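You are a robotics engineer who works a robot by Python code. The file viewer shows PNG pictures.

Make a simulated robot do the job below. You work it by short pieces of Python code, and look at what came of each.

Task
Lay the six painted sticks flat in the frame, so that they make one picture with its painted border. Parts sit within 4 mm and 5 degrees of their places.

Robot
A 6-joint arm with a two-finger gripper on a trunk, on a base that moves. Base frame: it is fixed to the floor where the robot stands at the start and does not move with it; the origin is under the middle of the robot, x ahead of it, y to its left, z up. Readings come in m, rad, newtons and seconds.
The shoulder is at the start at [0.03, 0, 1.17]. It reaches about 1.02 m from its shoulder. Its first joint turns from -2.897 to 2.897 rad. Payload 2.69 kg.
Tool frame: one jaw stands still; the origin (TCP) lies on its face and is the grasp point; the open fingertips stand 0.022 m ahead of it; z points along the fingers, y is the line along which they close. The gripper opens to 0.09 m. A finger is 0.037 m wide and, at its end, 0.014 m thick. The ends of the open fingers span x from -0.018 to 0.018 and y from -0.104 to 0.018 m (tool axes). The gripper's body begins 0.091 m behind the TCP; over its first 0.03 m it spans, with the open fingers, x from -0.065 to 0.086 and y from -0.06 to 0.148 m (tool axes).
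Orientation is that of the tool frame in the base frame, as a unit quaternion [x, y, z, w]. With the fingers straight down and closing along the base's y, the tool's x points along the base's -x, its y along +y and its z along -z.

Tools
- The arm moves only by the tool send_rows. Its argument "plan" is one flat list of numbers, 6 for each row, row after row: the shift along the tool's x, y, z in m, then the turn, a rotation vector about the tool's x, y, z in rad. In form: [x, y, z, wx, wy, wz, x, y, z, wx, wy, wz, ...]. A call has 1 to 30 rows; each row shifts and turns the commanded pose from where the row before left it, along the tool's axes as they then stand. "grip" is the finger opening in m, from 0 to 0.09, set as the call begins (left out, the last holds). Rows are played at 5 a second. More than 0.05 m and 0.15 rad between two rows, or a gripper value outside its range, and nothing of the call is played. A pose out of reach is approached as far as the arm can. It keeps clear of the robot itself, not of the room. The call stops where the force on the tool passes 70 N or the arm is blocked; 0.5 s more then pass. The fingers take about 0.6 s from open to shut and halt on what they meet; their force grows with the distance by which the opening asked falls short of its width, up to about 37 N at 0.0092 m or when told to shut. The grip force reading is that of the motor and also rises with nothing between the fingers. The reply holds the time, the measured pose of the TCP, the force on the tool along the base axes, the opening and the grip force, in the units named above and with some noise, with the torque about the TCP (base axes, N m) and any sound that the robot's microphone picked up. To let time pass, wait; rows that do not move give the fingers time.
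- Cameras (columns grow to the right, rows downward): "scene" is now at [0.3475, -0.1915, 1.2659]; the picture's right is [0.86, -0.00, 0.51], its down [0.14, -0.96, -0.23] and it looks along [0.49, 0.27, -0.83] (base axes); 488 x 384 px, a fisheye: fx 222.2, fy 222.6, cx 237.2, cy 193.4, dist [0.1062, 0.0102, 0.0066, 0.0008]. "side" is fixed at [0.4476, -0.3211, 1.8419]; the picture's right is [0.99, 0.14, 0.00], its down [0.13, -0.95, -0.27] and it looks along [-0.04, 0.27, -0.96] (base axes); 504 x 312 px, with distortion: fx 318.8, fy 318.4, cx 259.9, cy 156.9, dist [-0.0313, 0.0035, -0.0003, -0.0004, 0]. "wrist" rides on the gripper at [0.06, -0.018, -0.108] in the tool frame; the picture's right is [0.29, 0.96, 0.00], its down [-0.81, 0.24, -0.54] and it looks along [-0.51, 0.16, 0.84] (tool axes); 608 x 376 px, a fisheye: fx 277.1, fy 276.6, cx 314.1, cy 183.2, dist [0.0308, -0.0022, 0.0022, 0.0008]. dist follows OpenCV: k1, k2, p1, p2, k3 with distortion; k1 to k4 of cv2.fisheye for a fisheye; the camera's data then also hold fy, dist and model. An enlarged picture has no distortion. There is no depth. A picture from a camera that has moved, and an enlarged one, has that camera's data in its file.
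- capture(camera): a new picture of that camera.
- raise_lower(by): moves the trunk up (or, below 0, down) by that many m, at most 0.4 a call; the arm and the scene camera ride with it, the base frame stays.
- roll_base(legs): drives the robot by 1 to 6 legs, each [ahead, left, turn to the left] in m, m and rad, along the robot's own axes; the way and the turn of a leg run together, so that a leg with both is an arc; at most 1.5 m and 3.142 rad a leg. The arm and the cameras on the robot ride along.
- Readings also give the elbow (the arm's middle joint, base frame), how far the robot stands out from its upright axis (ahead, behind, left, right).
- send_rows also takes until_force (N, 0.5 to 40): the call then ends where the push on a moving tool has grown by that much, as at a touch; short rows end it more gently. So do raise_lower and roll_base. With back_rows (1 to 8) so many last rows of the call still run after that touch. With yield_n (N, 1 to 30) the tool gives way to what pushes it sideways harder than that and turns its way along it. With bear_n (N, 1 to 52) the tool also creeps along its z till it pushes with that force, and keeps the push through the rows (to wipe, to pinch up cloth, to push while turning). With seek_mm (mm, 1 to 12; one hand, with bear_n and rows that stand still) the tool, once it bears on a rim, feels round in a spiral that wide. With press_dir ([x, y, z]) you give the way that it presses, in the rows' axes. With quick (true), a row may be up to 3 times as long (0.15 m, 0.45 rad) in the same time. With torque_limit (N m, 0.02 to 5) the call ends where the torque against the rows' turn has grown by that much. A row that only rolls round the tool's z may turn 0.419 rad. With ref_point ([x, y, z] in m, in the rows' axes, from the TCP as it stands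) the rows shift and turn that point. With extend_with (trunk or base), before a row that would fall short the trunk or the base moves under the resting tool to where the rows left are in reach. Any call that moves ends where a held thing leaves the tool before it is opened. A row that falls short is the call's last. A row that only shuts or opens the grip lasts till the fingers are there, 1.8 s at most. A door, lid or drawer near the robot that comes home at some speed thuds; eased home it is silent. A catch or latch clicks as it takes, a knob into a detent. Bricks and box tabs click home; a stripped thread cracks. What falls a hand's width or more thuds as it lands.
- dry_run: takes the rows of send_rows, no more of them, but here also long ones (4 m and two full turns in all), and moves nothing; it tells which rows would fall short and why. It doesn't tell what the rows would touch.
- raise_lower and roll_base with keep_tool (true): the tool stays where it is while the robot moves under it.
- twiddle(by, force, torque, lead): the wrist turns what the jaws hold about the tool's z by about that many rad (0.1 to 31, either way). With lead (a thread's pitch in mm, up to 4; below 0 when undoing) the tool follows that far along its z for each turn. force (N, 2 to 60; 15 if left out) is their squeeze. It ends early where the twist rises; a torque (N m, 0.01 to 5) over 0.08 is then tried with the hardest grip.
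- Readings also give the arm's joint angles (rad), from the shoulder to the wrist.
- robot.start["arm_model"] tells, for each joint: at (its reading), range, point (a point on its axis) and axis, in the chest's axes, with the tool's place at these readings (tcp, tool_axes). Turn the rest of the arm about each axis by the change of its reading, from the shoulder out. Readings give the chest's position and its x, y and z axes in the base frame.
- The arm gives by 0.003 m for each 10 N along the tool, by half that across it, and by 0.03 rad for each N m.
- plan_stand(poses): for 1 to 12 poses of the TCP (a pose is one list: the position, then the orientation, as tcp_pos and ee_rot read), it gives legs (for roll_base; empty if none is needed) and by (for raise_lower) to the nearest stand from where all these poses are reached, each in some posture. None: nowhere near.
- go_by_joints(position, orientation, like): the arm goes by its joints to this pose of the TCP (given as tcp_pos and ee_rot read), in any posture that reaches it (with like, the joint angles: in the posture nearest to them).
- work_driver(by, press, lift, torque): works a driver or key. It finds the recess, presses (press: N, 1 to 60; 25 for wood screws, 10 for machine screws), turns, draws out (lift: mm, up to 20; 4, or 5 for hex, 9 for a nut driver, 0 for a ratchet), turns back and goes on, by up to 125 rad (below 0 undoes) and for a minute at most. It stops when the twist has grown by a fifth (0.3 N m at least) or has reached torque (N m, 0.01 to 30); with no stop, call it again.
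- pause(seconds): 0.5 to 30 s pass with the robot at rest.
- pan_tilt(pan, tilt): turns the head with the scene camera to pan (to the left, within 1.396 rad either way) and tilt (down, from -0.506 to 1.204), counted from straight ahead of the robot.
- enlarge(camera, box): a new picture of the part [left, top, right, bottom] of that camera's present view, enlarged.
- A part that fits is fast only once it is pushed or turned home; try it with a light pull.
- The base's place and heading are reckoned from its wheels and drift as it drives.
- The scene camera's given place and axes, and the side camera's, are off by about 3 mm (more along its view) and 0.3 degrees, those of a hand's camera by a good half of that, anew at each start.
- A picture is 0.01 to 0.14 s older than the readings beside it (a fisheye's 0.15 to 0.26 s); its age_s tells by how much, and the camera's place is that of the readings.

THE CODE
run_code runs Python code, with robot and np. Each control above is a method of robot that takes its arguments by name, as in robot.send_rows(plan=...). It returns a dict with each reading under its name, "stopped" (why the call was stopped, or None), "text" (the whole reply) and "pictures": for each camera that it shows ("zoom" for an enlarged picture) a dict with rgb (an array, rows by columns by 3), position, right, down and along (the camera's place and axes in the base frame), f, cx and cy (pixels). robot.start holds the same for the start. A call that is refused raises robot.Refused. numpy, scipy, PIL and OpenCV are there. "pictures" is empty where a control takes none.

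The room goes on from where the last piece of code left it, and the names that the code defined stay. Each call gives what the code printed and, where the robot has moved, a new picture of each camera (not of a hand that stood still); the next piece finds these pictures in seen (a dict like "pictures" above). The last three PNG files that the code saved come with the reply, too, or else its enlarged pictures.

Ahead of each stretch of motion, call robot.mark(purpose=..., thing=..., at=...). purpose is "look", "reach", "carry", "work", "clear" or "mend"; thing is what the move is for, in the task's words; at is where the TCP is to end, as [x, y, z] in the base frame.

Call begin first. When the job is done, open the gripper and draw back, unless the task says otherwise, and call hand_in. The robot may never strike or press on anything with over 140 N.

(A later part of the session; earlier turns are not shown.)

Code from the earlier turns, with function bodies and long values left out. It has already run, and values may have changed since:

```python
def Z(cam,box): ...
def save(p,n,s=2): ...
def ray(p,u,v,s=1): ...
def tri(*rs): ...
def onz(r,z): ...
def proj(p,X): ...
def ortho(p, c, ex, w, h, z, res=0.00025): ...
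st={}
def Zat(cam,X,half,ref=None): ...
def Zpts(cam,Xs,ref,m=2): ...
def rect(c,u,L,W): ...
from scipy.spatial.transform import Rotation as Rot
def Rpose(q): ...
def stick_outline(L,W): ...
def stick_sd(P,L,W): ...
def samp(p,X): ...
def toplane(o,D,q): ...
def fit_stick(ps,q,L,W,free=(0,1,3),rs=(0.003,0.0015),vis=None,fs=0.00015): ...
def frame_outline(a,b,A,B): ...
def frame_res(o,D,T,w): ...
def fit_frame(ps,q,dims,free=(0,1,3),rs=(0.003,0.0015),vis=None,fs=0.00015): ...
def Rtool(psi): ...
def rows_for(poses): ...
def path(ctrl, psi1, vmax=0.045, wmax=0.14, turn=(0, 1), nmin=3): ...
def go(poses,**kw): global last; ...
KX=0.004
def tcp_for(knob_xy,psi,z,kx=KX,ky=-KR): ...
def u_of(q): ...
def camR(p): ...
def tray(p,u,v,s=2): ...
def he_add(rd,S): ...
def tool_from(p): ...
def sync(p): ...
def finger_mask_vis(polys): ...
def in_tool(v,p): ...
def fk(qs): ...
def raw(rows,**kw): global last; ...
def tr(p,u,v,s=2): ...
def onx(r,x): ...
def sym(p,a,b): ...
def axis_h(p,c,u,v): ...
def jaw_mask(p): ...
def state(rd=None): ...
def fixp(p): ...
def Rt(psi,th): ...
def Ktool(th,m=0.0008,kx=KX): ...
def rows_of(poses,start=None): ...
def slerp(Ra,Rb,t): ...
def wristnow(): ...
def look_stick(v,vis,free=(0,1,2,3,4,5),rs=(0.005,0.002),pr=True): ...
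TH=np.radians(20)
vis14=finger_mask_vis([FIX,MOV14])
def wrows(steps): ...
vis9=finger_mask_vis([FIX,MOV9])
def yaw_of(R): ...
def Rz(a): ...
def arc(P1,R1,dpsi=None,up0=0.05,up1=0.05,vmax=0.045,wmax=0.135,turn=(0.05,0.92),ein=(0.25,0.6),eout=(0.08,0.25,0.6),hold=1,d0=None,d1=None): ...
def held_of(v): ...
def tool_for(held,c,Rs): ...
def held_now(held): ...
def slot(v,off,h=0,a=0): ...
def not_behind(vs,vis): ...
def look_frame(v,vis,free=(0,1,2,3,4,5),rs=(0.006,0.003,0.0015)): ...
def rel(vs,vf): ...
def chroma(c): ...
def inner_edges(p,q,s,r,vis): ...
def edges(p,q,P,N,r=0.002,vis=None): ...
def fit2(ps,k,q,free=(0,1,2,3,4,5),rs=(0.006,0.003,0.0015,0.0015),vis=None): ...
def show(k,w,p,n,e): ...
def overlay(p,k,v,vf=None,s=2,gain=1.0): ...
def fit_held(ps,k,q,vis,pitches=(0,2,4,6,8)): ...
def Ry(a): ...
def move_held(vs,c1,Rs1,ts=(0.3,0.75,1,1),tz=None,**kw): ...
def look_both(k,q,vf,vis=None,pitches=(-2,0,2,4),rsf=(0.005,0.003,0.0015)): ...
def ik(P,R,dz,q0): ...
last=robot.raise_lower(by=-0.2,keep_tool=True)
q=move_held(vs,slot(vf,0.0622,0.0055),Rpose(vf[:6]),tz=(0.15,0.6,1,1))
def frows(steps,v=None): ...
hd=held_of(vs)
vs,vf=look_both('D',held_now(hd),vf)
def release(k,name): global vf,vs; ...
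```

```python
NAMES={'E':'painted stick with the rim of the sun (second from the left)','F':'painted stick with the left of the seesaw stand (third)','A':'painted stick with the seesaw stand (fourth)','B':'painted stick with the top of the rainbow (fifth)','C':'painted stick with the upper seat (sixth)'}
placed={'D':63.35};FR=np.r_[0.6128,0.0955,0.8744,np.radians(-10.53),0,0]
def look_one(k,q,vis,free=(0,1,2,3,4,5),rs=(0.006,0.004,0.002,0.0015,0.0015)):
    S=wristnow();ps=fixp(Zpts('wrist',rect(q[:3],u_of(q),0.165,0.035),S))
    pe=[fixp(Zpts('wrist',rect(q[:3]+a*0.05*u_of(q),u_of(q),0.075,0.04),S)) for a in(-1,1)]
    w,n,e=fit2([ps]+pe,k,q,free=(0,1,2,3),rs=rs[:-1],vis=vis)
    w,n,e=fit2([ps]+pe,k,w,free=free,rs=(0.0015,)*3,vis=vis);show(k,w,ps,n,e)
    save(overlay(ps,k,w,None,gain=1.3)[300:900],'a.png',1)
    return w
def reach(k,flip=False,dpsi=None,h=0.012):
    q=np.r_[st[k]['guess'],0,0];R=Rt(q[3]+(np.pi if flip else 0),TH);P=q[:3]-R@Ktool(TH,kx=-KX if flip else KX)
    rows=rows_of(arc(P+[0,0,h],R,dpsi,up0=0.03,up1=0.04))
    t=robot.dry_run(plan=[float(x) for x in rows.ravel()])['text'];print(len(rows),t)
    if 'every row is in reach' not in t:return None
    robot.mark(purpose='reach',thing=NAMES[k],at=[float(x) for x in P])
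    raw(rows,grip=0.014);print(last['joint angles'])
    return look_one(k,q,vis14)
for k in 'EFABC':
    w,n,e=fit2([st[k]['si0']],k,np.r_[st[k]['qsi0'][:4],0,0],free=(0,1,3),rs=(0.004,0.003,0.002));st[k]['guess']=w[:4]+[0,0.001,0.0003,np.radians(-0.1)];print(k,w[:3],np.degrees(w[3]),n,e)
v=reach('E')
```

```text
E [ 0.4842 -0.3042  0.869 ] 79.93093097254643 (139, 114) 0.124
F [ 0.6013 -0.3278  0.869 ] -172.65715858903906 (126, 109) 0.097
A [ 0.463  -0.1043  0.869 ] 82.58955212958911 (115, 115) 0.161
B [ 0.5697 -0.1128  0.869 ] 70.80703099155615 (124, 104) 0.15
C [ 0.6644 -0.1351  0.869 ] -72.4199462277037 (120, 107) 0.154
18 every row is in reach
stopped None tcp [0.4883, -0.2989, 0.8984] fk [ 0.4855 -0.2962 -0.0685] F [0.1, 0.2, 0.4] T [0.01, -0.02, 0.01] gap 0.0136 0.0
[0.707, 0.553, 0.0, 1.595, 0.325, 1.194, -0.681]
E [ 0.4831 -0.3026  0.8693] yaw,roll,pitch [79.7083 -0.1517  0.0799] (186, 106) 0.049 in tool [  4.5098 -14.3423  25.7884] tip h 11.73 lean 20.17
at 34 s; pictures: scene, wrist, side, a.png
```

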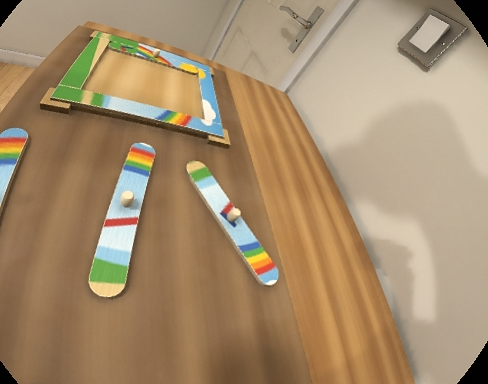

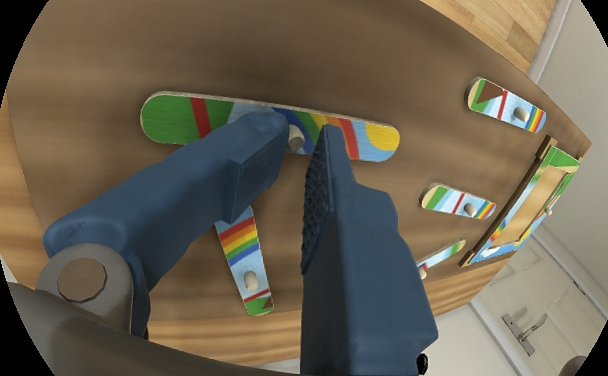

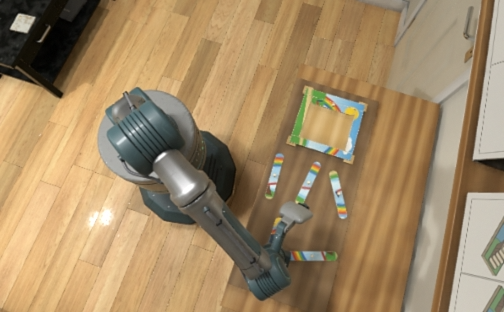

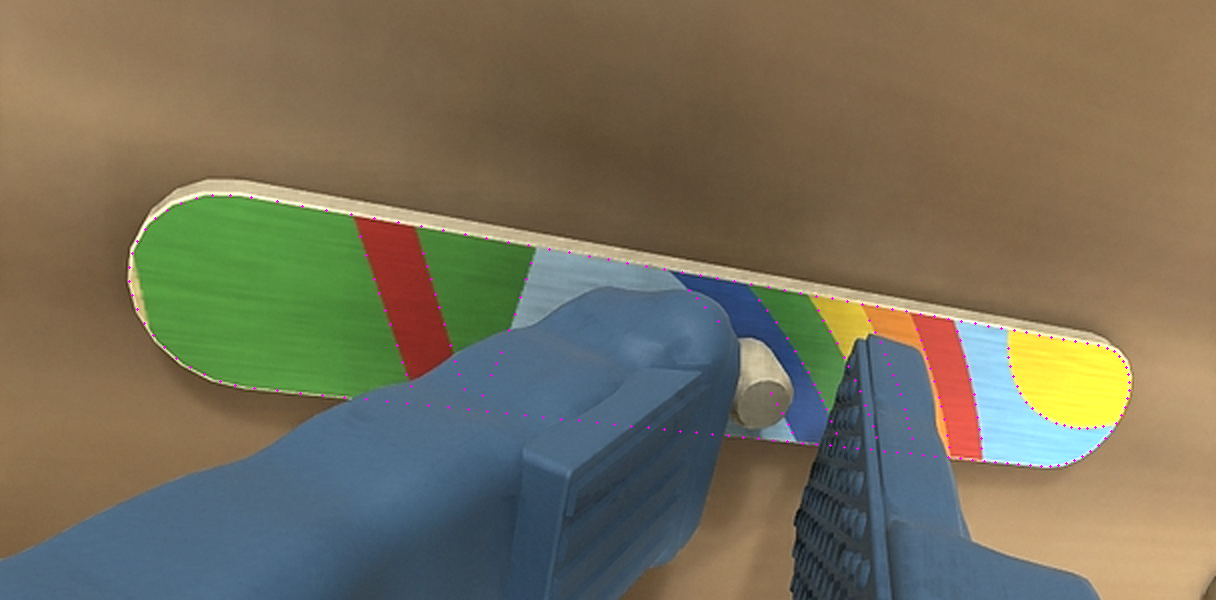

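```python
def grasp(k,v,flip=False):
    P0,R0=state();R=Rt(v[3]+(np.pi if flip else 0),TH);P=v[:3]-R@Ktool(TH,m=0.0007,kx=-KX if flip else KX)
    h=P0[2]-P[2];poses=[]
    for t,hh in((0.6,h-0.002),(1,h-0.002-0.45*(h-0.005)),(1,0.0038),(1,0.002),(1,0.0009),(1,0),(1,-0.0009),(1,-0.0018),(1,-0.0026)):
        c=P0+(P-P0)*t;c[2]=P[2]+hh;poses.append((c,slerp(R0,R,t)))
    raw(rows_of(poses),until_force=2.5)
    w=look_one(k,v,vis14,rs=(0.004,0.002,0.0015))
    P,R=state();K=R.T@(w[:3]-P);d=K-Ktool(TH,kx=K[0])
    if np.abs(d).max()>0.0015:print('not closing',d);return w,False
    raw([[0]*6]*2,grip=0.0065)
    w=look_one(k,w,vis9,rs=(0.004,0.002,0.0015))
    return w,last['finger_gap']>0.0074
v,ok=grasp('E',v);print(ok)
```

```text
stopped stopped in row 9: the force on the tool changed by as much as was asked; the commanded pose now lies on the row's line, as far along as the tool got tcp [0.4882, -0.2998, 0.8862] fk [ 0.4842 -0.2972 -0.0804] F [1.0, -0.2, 1.8] T [-0.09, -0.05, -0.01] gap 0.0136 0.1
E [ 0.4841 -0.3046  0.8686] yaw,roll,pitch [79.7239 -0.0898  0.1303] (147, 79) 0.054 in tool [  3.1853 -11.1568  14.7169] tip h 0.22 lean 20.07
stopped None tcp [0.4885, -0.2995, 0.886] fk [ 0.4849 -0.2972 -0.0807] F [-0.1, 0.2, 0.4] T [0.03, 0.0, 0.03] gap 0.0084 5.0
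E [ 0.4847 -0.3018  0.8685] yaw,roll,pitch [79.0365 -0.0481  0.0963] (151, 80) 0.066 in tool [ 3.3092 -8.7515 15.3919] tip h 0.04 lean 20.16
True
at 37 s; pictures: scene, wrist, side, a.png
```

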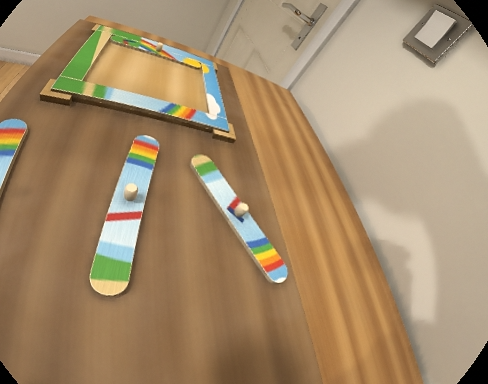

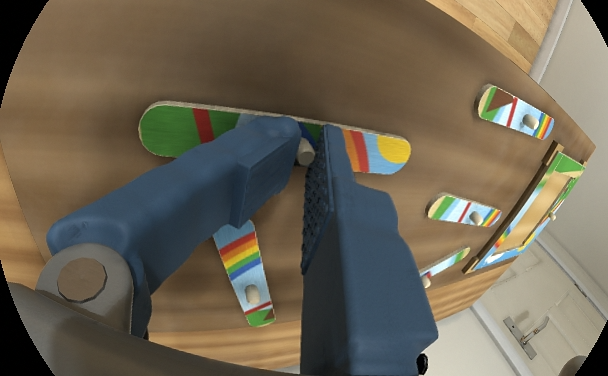

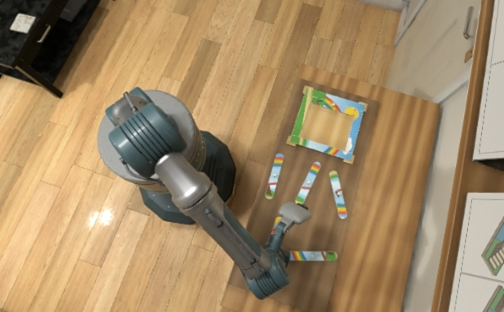

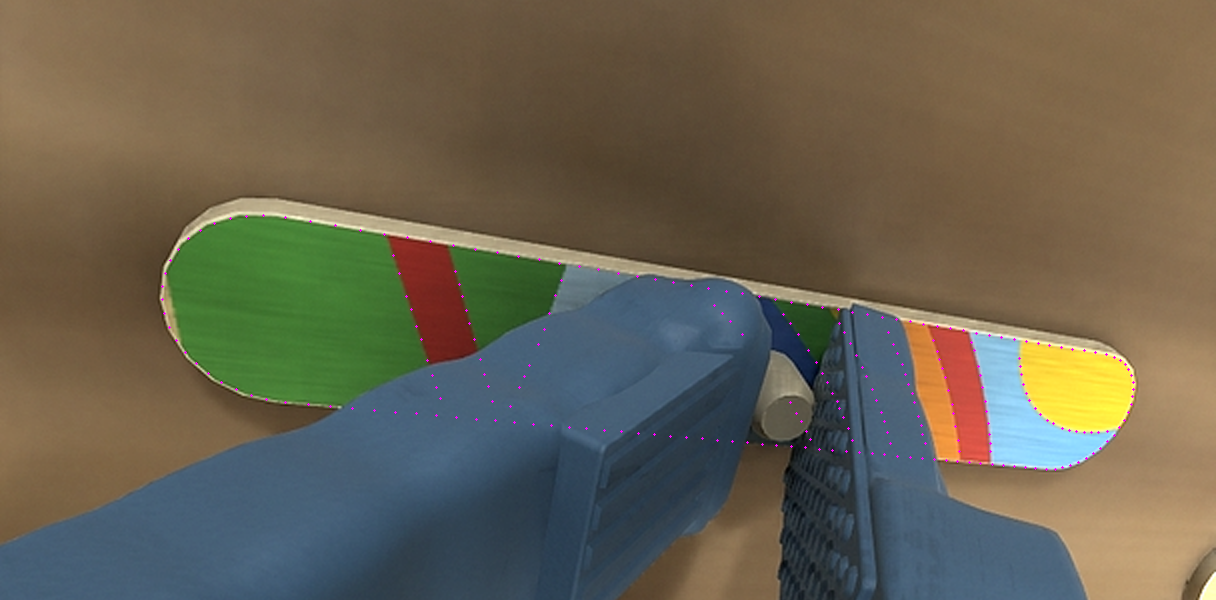

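```python
def carry(k,v,y,flip=False,dpsi=None,extra=4.0,h=0.015):
    global vs,vf
    hd=held_of(v);sg=-1 if flip else 1
    P,R=tool_for(hd,slot(FR,y/1000,h),Rpose(FR)@Ry(np.radians(-extra*sg)))
    rows=rows_of(arc(P,R,dpsi,up0=0.055,up1=0.035,ein=(0.1,0.35,0.7),turn=(0.07,0.9)))
    t=robot.dry_run(plan=[float(x) for x in rows.ravel()])['text'];print(len(rows),t)
    if 'every row is in reach' not in t:return None
    robot.mark(purpose='carry',thing=NAMES[k],at=[float(x) for x in P-[0,0,h]])
    raw(rows);print(last['joint angles'])
    vs,vf=look_both(k,held_now(hd),FR,pitches=[sg*a for a in(0,2,4,6,8)])
carry('E',v,36.3)
```

```text
19 every row is in reach
stopped None tcp [0.62, 0.1271, 0.9071] fk [ 0.6162  0.1267 -0.0603] F [0.4, 0.3, -0.1] T [-0.01, 0.0, 0.01] gap 0.008 4.2
[-0.281, 0.401, 0.0, 1.843, -0.354, 0.543, 2.292]
E [0.6188 0.1306 0.8895] yaw,roll,pitch [-10.4923   0.1718  -2.927 ] (132, 100) 0.046 in tool [ 3.3037 -8.8094 15.2761] tip h 0.1 lean 21.13
frame [0.6118 0.0948 0.8742] [-10.5536   0.1441  -0.0797] 264 0.056
stick in frame mm [ 0.2891 36.5353 15.2514] yaw,pitch,roll [ 0.0684 -2.8471  0.0277]
at 41 s; pictures: scene, wrist, side, a.png, b.png
```

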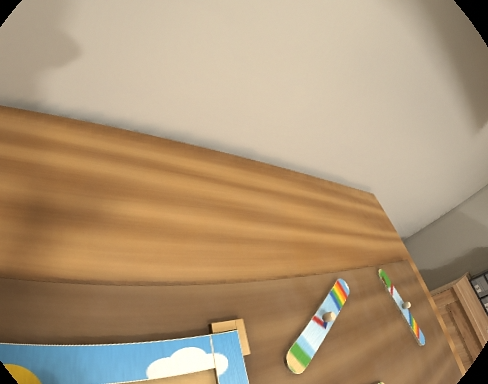

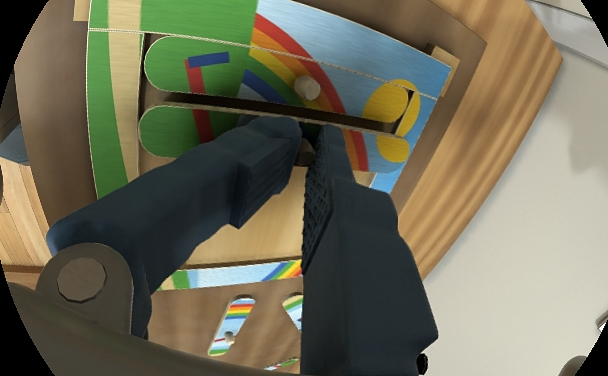

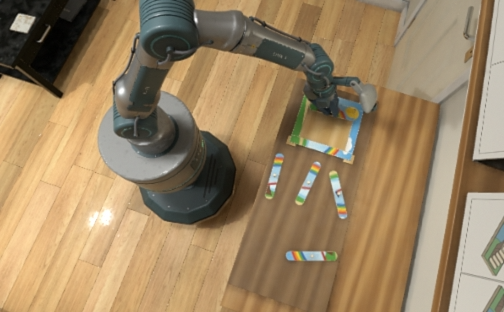

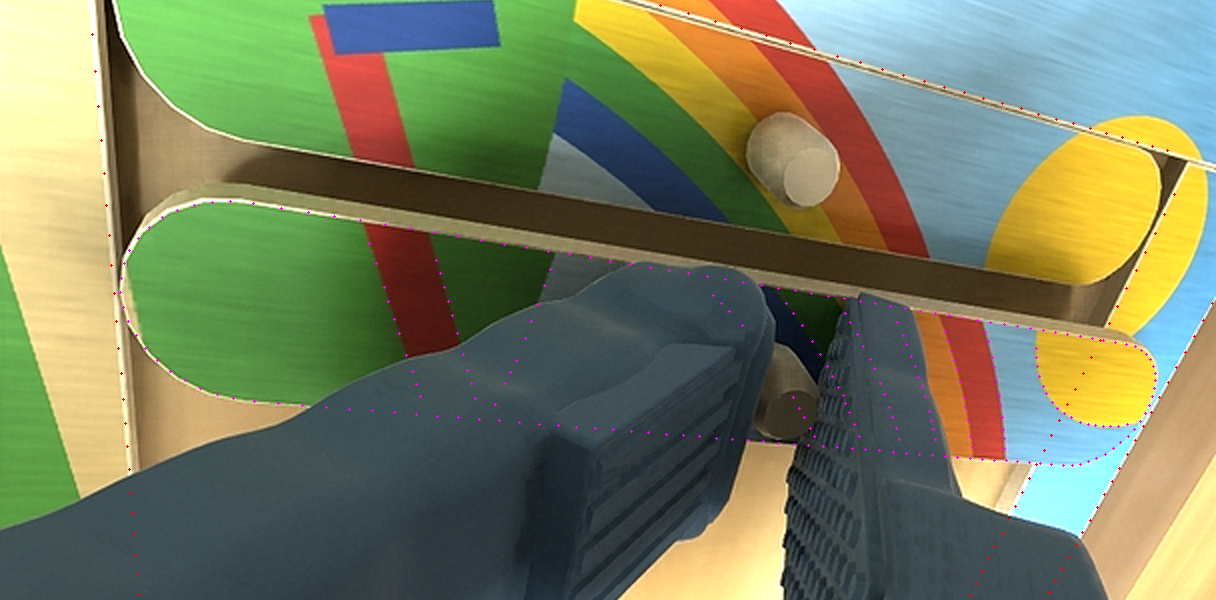

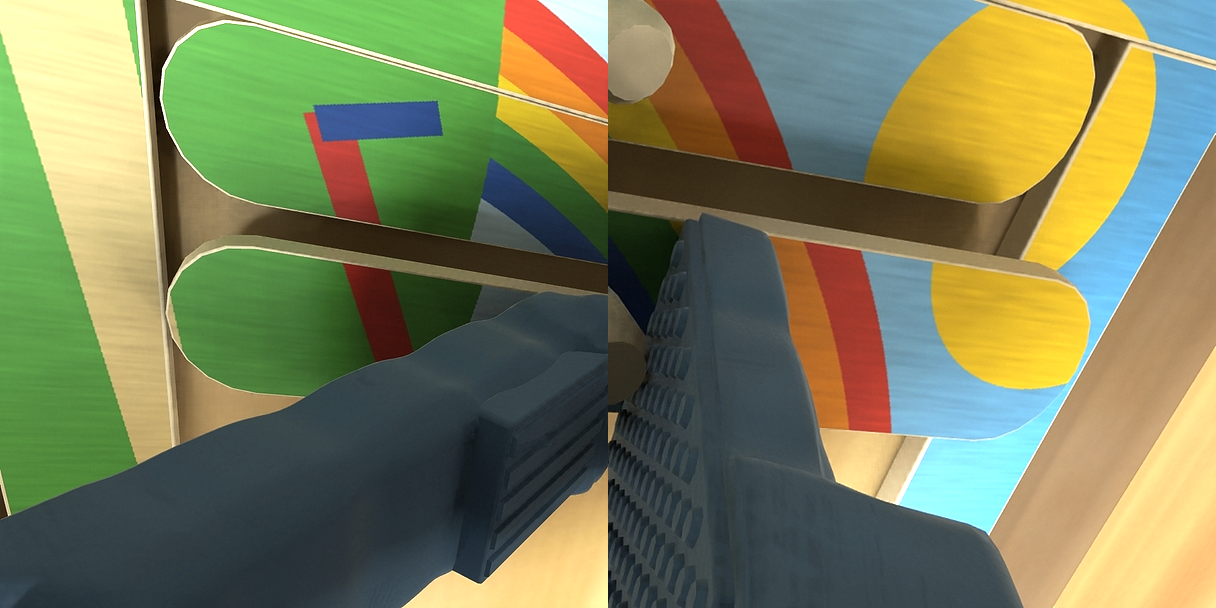

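```python
def inframe(vs,vf):
    Rf=Rpose(vf[:6]);return 1000*Rf.T@(vs[:3]-vf[:3]),Rot.from_matrix(Rf.T@Rpose(vs[:6])).as_euler('ZYX',degrees=True)
def mouth(k,y):
    global vs,vf
    q=move_held(vs,slot(vf,y/1000,0.0058),Rpose(vf[:6]),ts=(0.4,0.85,1),tz=(0.2,0.7,1))
    vs,vf=look_both(k,q,vf,pitches=(-2,0,2))
def seat(k,ytouch,press=0.3):
    global vs,vf
    c,a=inframe(vs,vf)
    if abs(c[0])>1.5 or abs(a[0])>0.5 or abs(a[1])>1.2 or c[1]>ytouch-0.3:print('not lined up');return False
    hd=held_of(vs);dy=ytouch+press-c[1];h=c[2]
    raw(frows([(-c[0],0,-(h-4.8)),(0,0,-1.8),(0,0.35*dy,-1.3),(0,0.4*dy,-0.8),(0,0.25*dy,-0.6),(0,0,-0.6),(0,0,-0.4)]),until_force=2.2)
    vs,vf=look_both(k,held_now(hd),vf,pitches=(-2,0,2));return True
mouth('E',36.9)
seat('E',38.35)
```

```text
stopped None tcp [0.6209, 0.1261, 0.8982] fk [ 0.6182  0.1276 -0.0688] F [0.3, -0.4, -0.4] T [-0.01, 0.01, -0.01] gap 0.008 4.5
E [0.6188 0.1298 0.8808] yaw,roll,pitch [-10.5572   0.138   -0.0571] (143, 100) 0.053 in tool [ 3.3063 -8.8212 15.2869] tip h 0.11 lean 21.09
frame [0.6118 0.0955 0.8752] [-10.4365   0.247    0.144 ] 282 0.065
stick in frame mm [ 0.657  35.0512  5.4105] yaw,pitch,roll [-0.1198 -0.2015 -0.1087]
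stopped stopped in row 7: the force on the tool changed by as much as was asked; the commanded pose now lies on the row's line, as far along as the tool got tcp [0.6208, 0.1295, 0.893] fk [ 0.6169  0.1309 -0.0762] F [-1.2, -1.2, 1.0] T [0.02, -0.03, 0.0] gap 0.008 4.7
E [0.6186 0.1331 0.8755] yaw,roll,pitch [-10.6918  -0.4292   0.0517] (147, 100) 0.054 in tool [ 3.1955 -8.8415 15.3815] tip h 0.19 lean 20.98
frame [0.6115 0.0953 0.8754] [-10.6044   0.0555  -0.023 ] 298 0.064
stick in frame mm [ 0.0504 38.4405  0.0198] yaw,pitch,roll [-0.0875  0.0746 -0.4847]
at 44 s; pictures: scene, wrist, side, a.png, b.png
```

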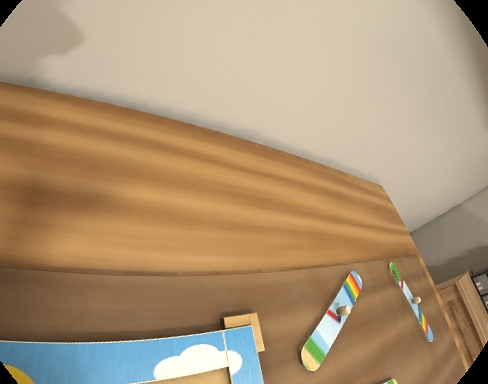

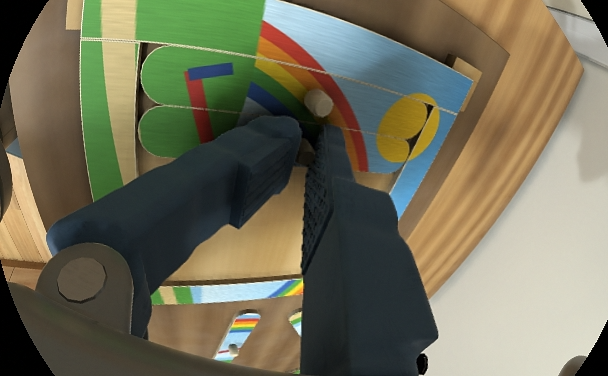

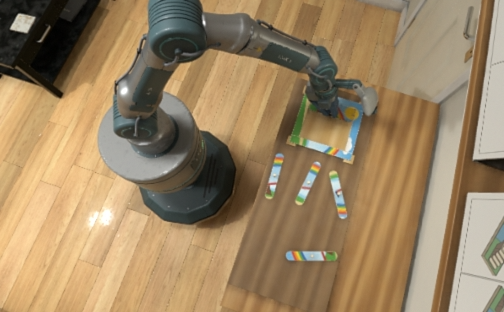

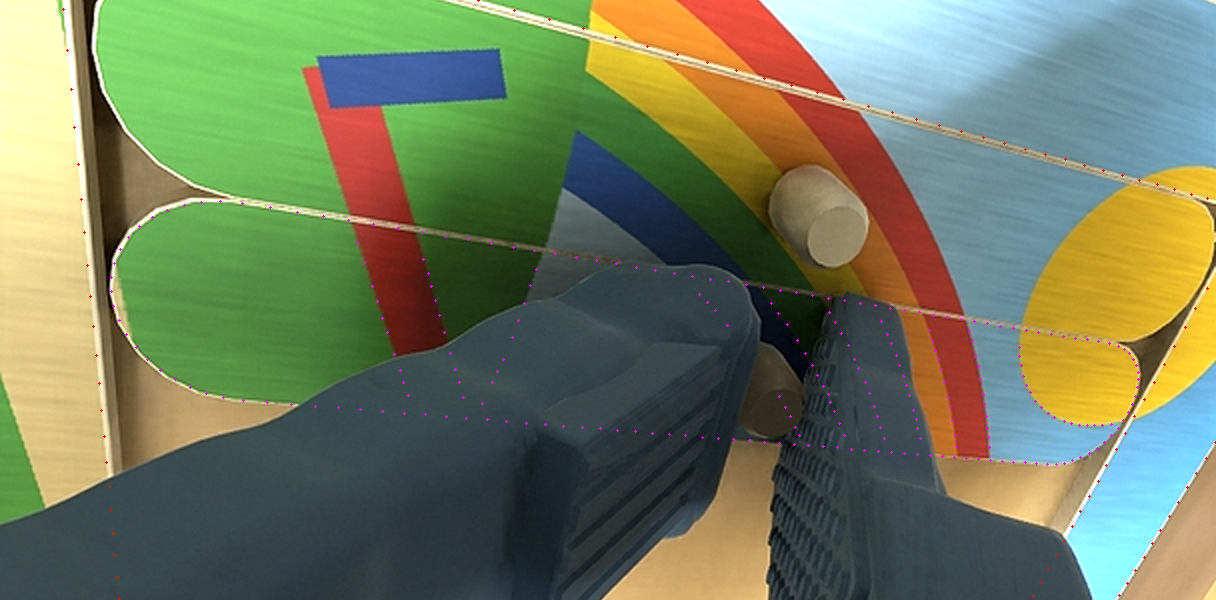

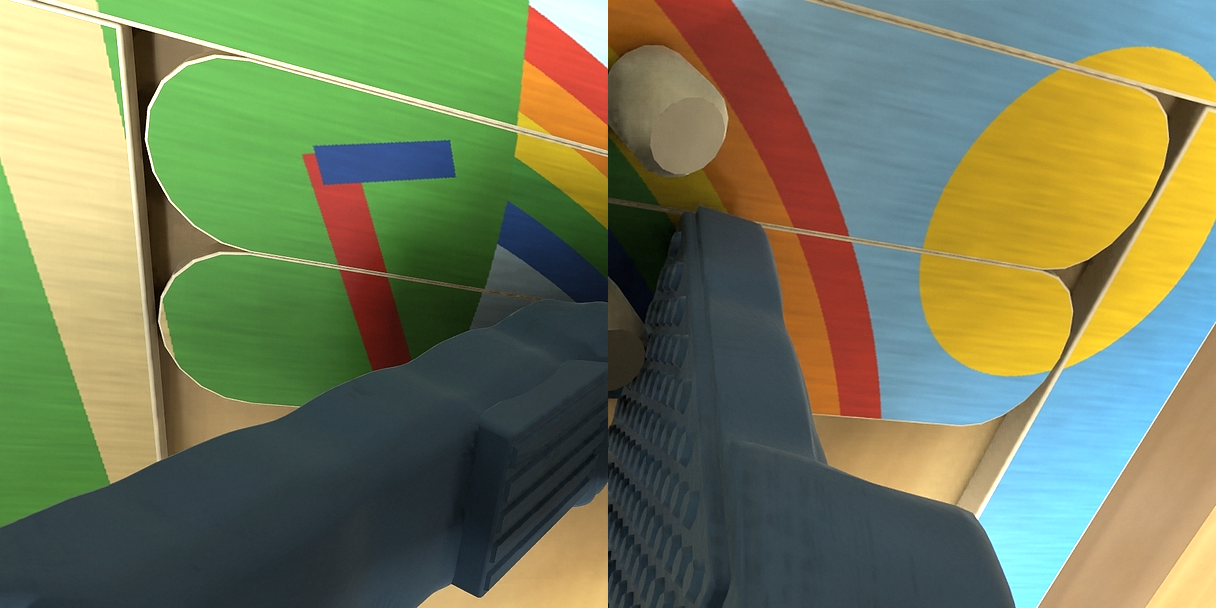

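```python
release('E',NAMES['E']);c,a=inframe(vs,vf);placed['E']=c[1]
if abs(c[2])<0.6 and c[1]>37.5: v=reach('F',flip=True)
```

```text
stopped None tcp [0.6216, 0.1298, 0.9119] fk [ 0.6178  0.1312 -0.0556] F [0.3, -0.2, 0.0] T [0.02, 0.02, -0.03] gap 0.014 0.0
E [0.6178 0.1333 0.8754] yaw,roll,pitch [-10.636   -0.0459   0.0265] (189, 109) 0.049 in tool [  2.9961 -17.0956  32.4724] tip h 19.11 lean 21.0
frame [0.6119 0.0954 0.8755] [-10.522    0.063   -0.0232] 292 0.062
stick in frame mm [-1.0642 38.3461 -0.0889] yaw,pitch,roll [-0.114   0.0496 -0.109 ]
15 every row is in reach
stopped None tcp [0.6062, -0.3231, 0.8994] fk [ 0.6015 -0.3194 -0.0684] F [-0.5, -0.2, -0.4] T [-0.01, -0.02, -0.01] gap 0.014 0.1
[0.593, 0.578, 0.0, 1.552, 0.333, 0.771, 0.641]
F [ 0.6015 -0.3249  0.8704] yaw,roll,pitch [-172.8232    0.3268    0.0403] (119, 88) 0.061 in tool [ -1.301  -14.5322  25.5805] tip h 11.58 lean 20.04
at 50 s; pictures: scene, wrist, side, b.png, a.png
```

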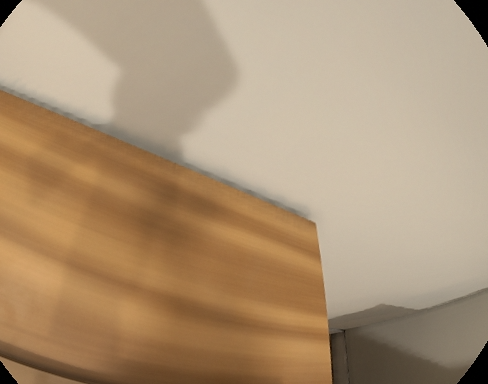

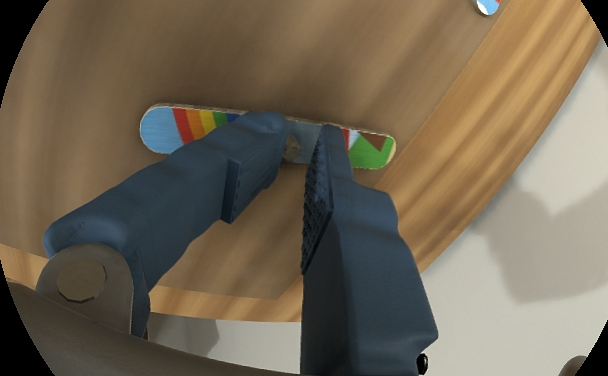

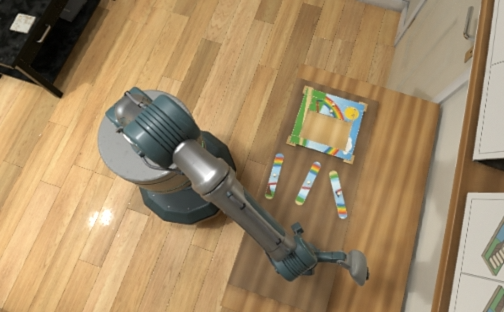

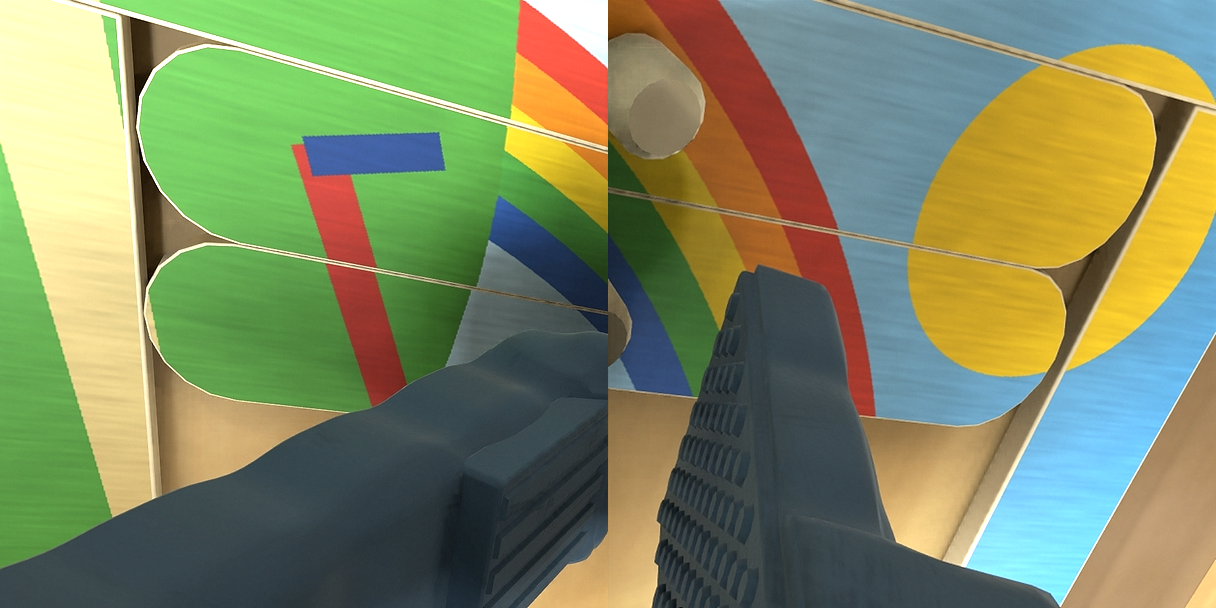

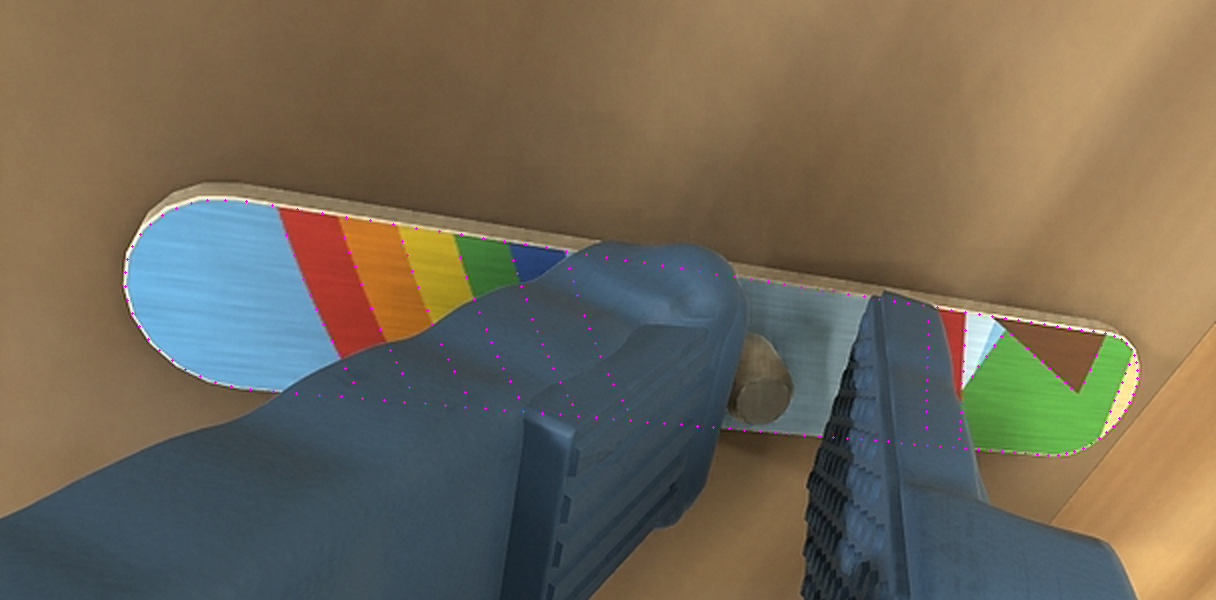

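```python
v,ok=grasp('F',v,flip=True);print(ok)
```

```text
stopped stopped in row 8: the force on the tool changed by as much as was asked; the commanded pose now lies on the row's line, as far along as the tool got tcp [0.6039, -0.3197, 0.8861] fk [ 0.5998 -0.3165 -0.0801] F [0.0, -1.1, 2.3] T [-0.05, 0.04, 0.02] gap 0.014 0.1
F [ 0.6012 -0.3261  0.8682] yaw,roll,pitch [-172.8502    0.1797    0.0588] (72, 64) 0.054 in tool [-5.9988 -9.4104 15.6493] tip h 0.48 lean 19.92
stopped None tcp [0.6042, -0.3198, 0.8871] fk [ 0.6005 -0.3154 -0.0804] F [-0.9, 0.2, 0.9] T [0.01, -0.03, 0.0] gap 0.0081 7.5
F [ 0.6021 -0.3262  0.8695] yaw,roll,pitch [-172.8925    0.0738   -0.4799] (77, 72) 0.065 in tool [-6.1264 -8.7259 15.5525] tip h 0.22 lean 20.42
True
at 53 s; pictures: scene, wrist, side, a.png
```

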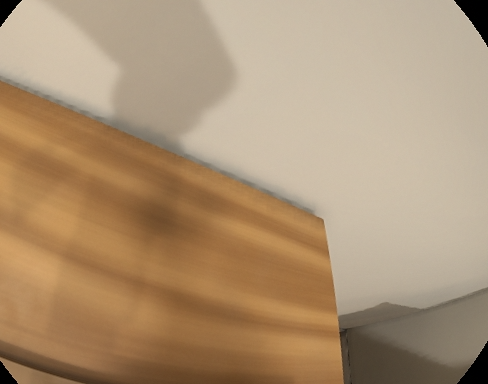

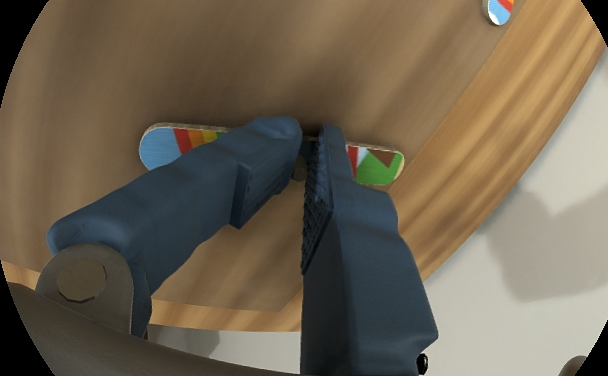

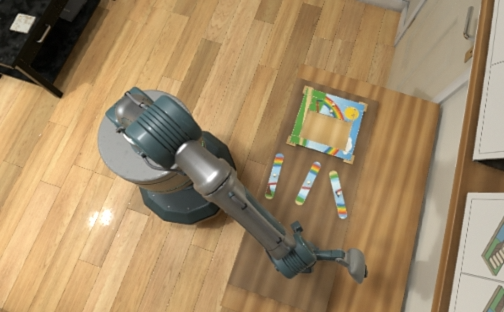

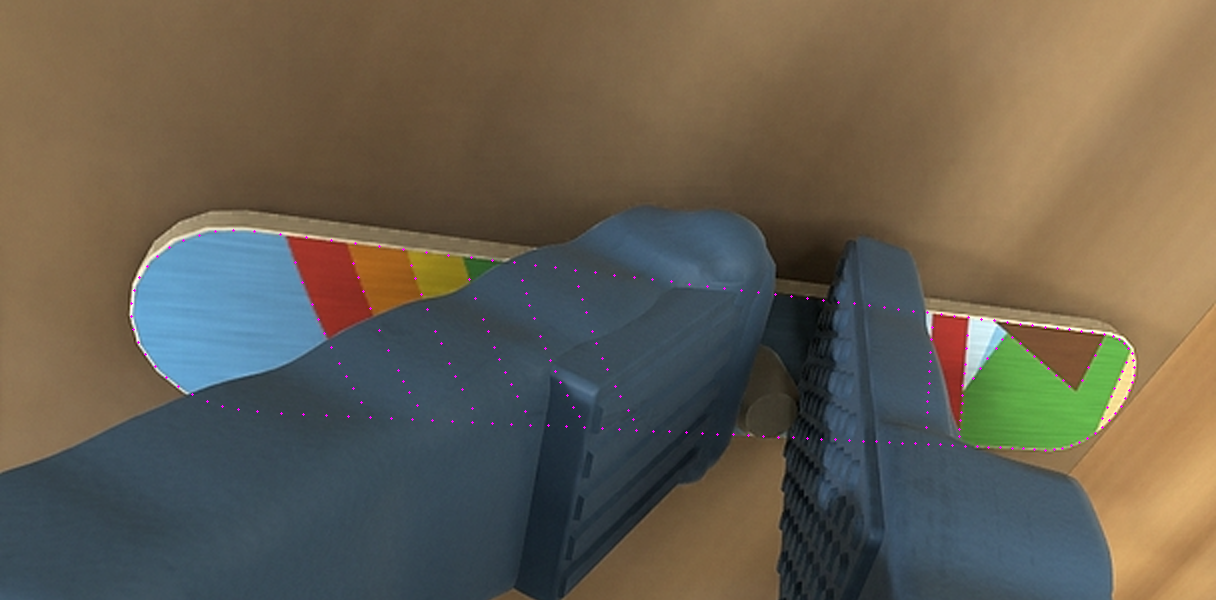

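```python
FR[0]=0.6122
carry('F',v,10.0,flip=True,dpsi=np.radians(162),extra=3.5)
```

```text
28 every row is in reach
stopped None tcp [0.6105, 0.1011, 0.9069] fk [ 0.6069  0.1028 -0.0607] F [-0.1, -0.4, 0.4] T [0.06, -0.02, 0.0] gap 0.0077 6.2
[-0.126, 0.787, 0.0, 1.164, 0.117, 1.585, -1.281]
F [0.6141 0.1065 0.8888] yaw,roll,pitch [-10.7407   0.0186  -2.576 ] (64, 58) 0.055 in tool [-6.1332 -9.5831 15.5528] tip h 1.46 lean 26.21
frame [0.6147 0.0929 0.875 ] [-10.2559  -0.0886  -0.0575] 256 0.038
stick in frame mm [-3.0153 13.3118 13.8236] yaw,pitch,roll [-0.4887 -2.5178  0.1068]
at 60 s; pictures: scene, wrist, side, a.png, b.png
```

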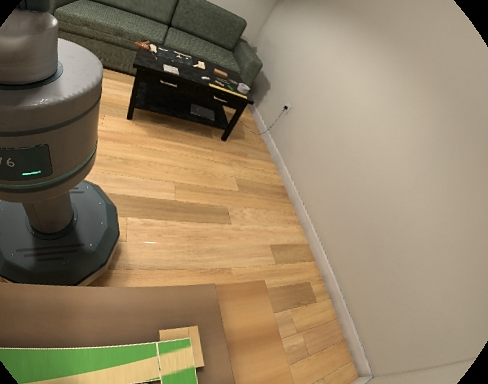

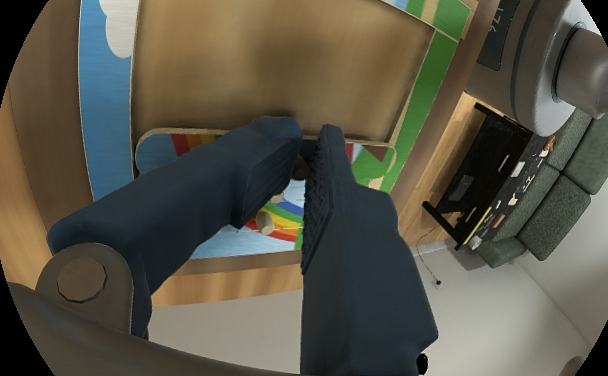

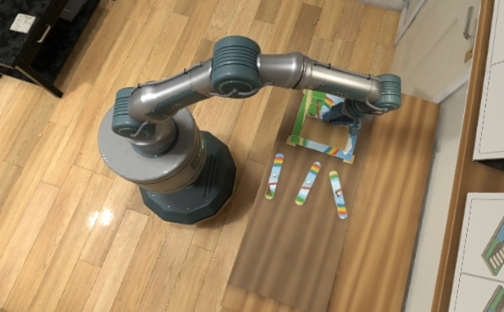

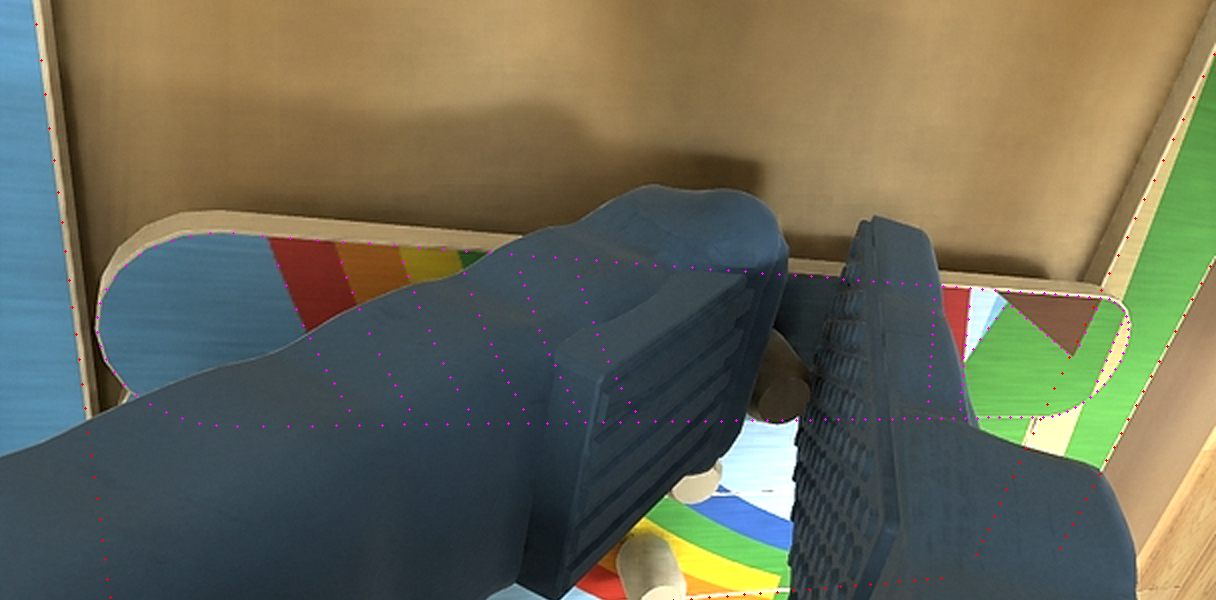

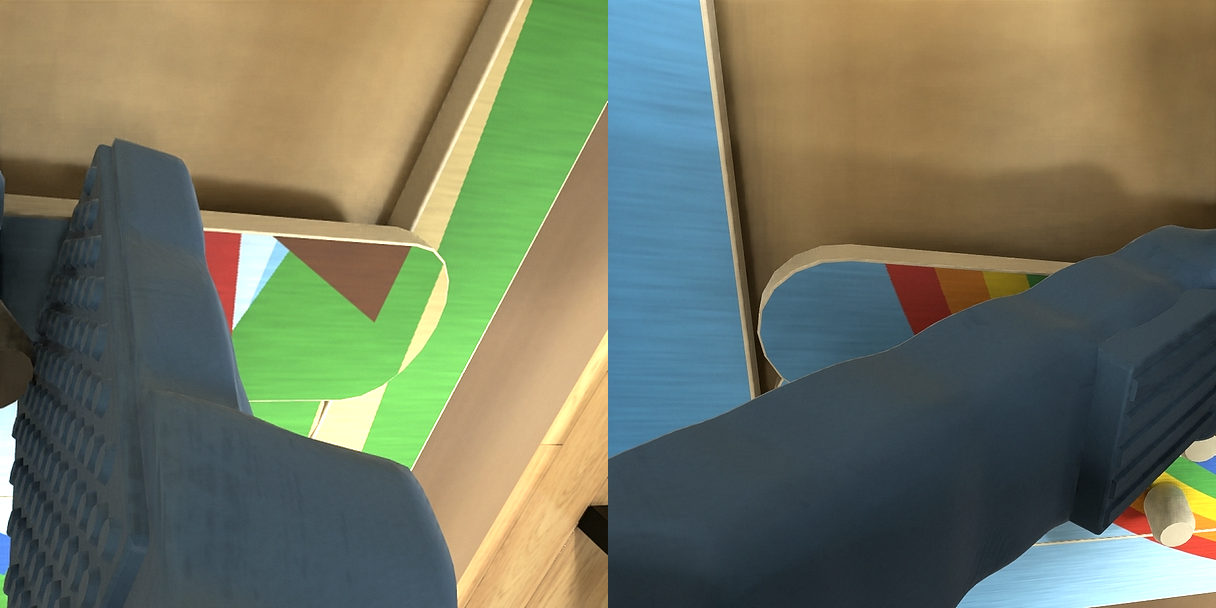

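```python
mouth('F',12.3)
seat('F',13.4)
```

```text
stopped None tcp [0.6149, 0.0988, 0.8995] fk [ 0.6092  0.0996 -0.0677] F [0.2, 0.2, 0.6] T [0.0, 0.02, 0.0] gap 0.0077 5.9
F [0.6176 0.1044 0.8813] yaw,roll,pitch [-9.8959  0.0958  0.2472] (73, 59) 0.079 in tool [-6.127  -9.5834 15.5131] tip h 1.41 lean 26.15
frame [0.6164 0.0923 0.8736] [-10.4575  -0.3762   0.3935] 256 0.039
stick in frame mm [-1.1039 12.073   7.7764] yaw,pitch,roll [ 0.5607 -0.1499  0.468 ]
not lined up
at 61 s; pictures: scene, wrist, side, a.png, b.png
```

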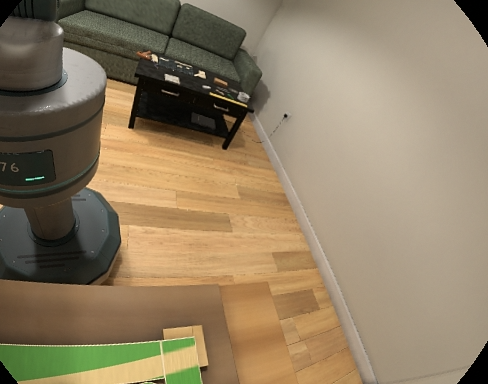

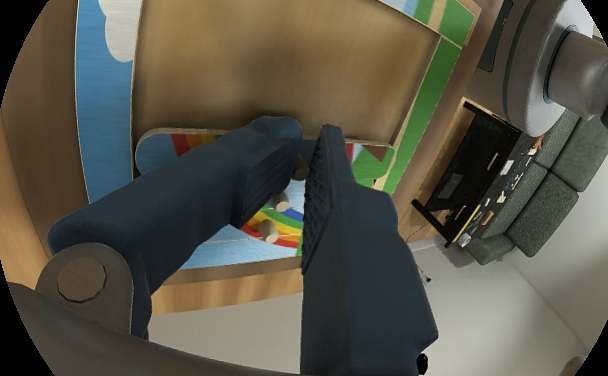

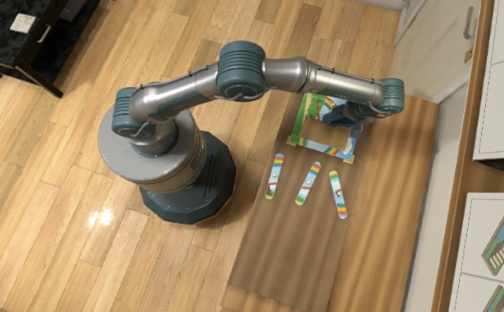

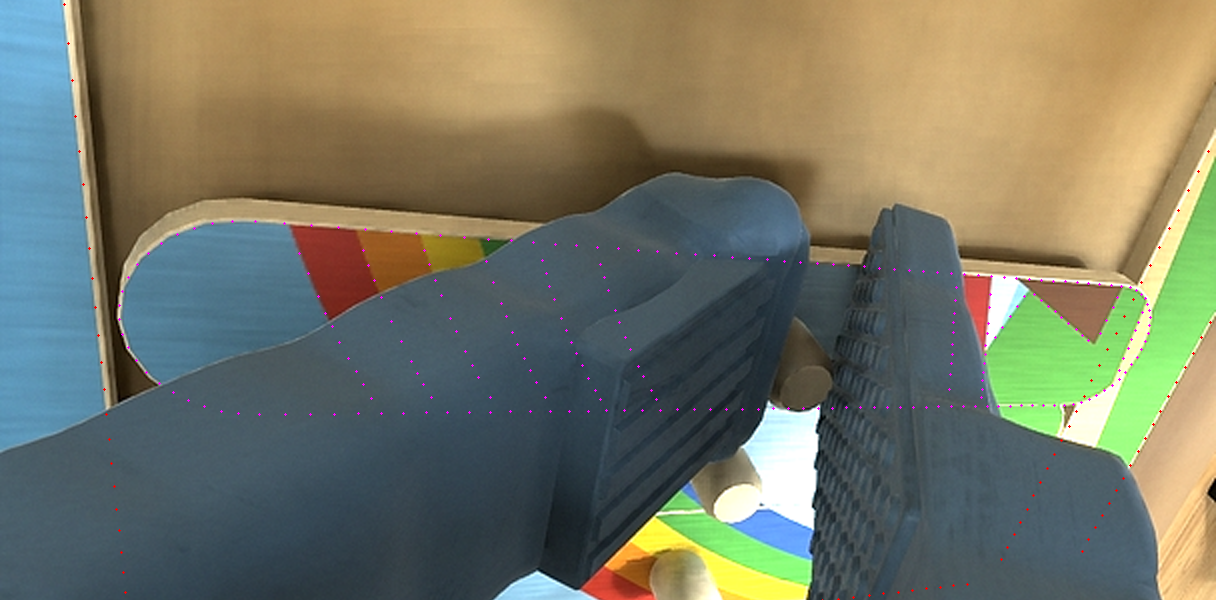

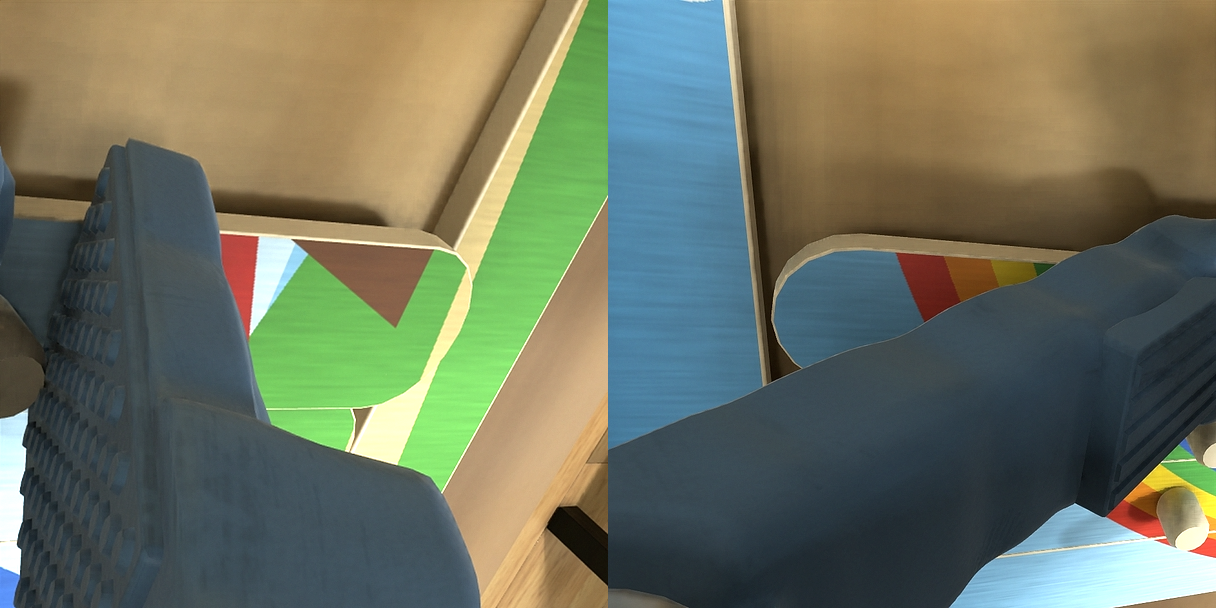

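```python
vs,vf=look_both('F',vs,vf,pitches=(0,))
```

```text
F [0.6176 0.1044 0.8813] yaw,roll,pitch [-9.8956  0.1196  0.2414] (73, 59) 0.071 in tool [-6.1237 -9.5808 15.5051] tip h 1.41 lean 26.16
frame [0.6164 0.0922 0.8736] [-10.4439  -0.3437   0.4315] 260 0.047
stick in frame mm [-1.1298 12.0937  7.7976] yaw,pitch,roll [ 0.5472 -0.1934  0.4592]
at 61 s; pictures: a.png, b.png
```

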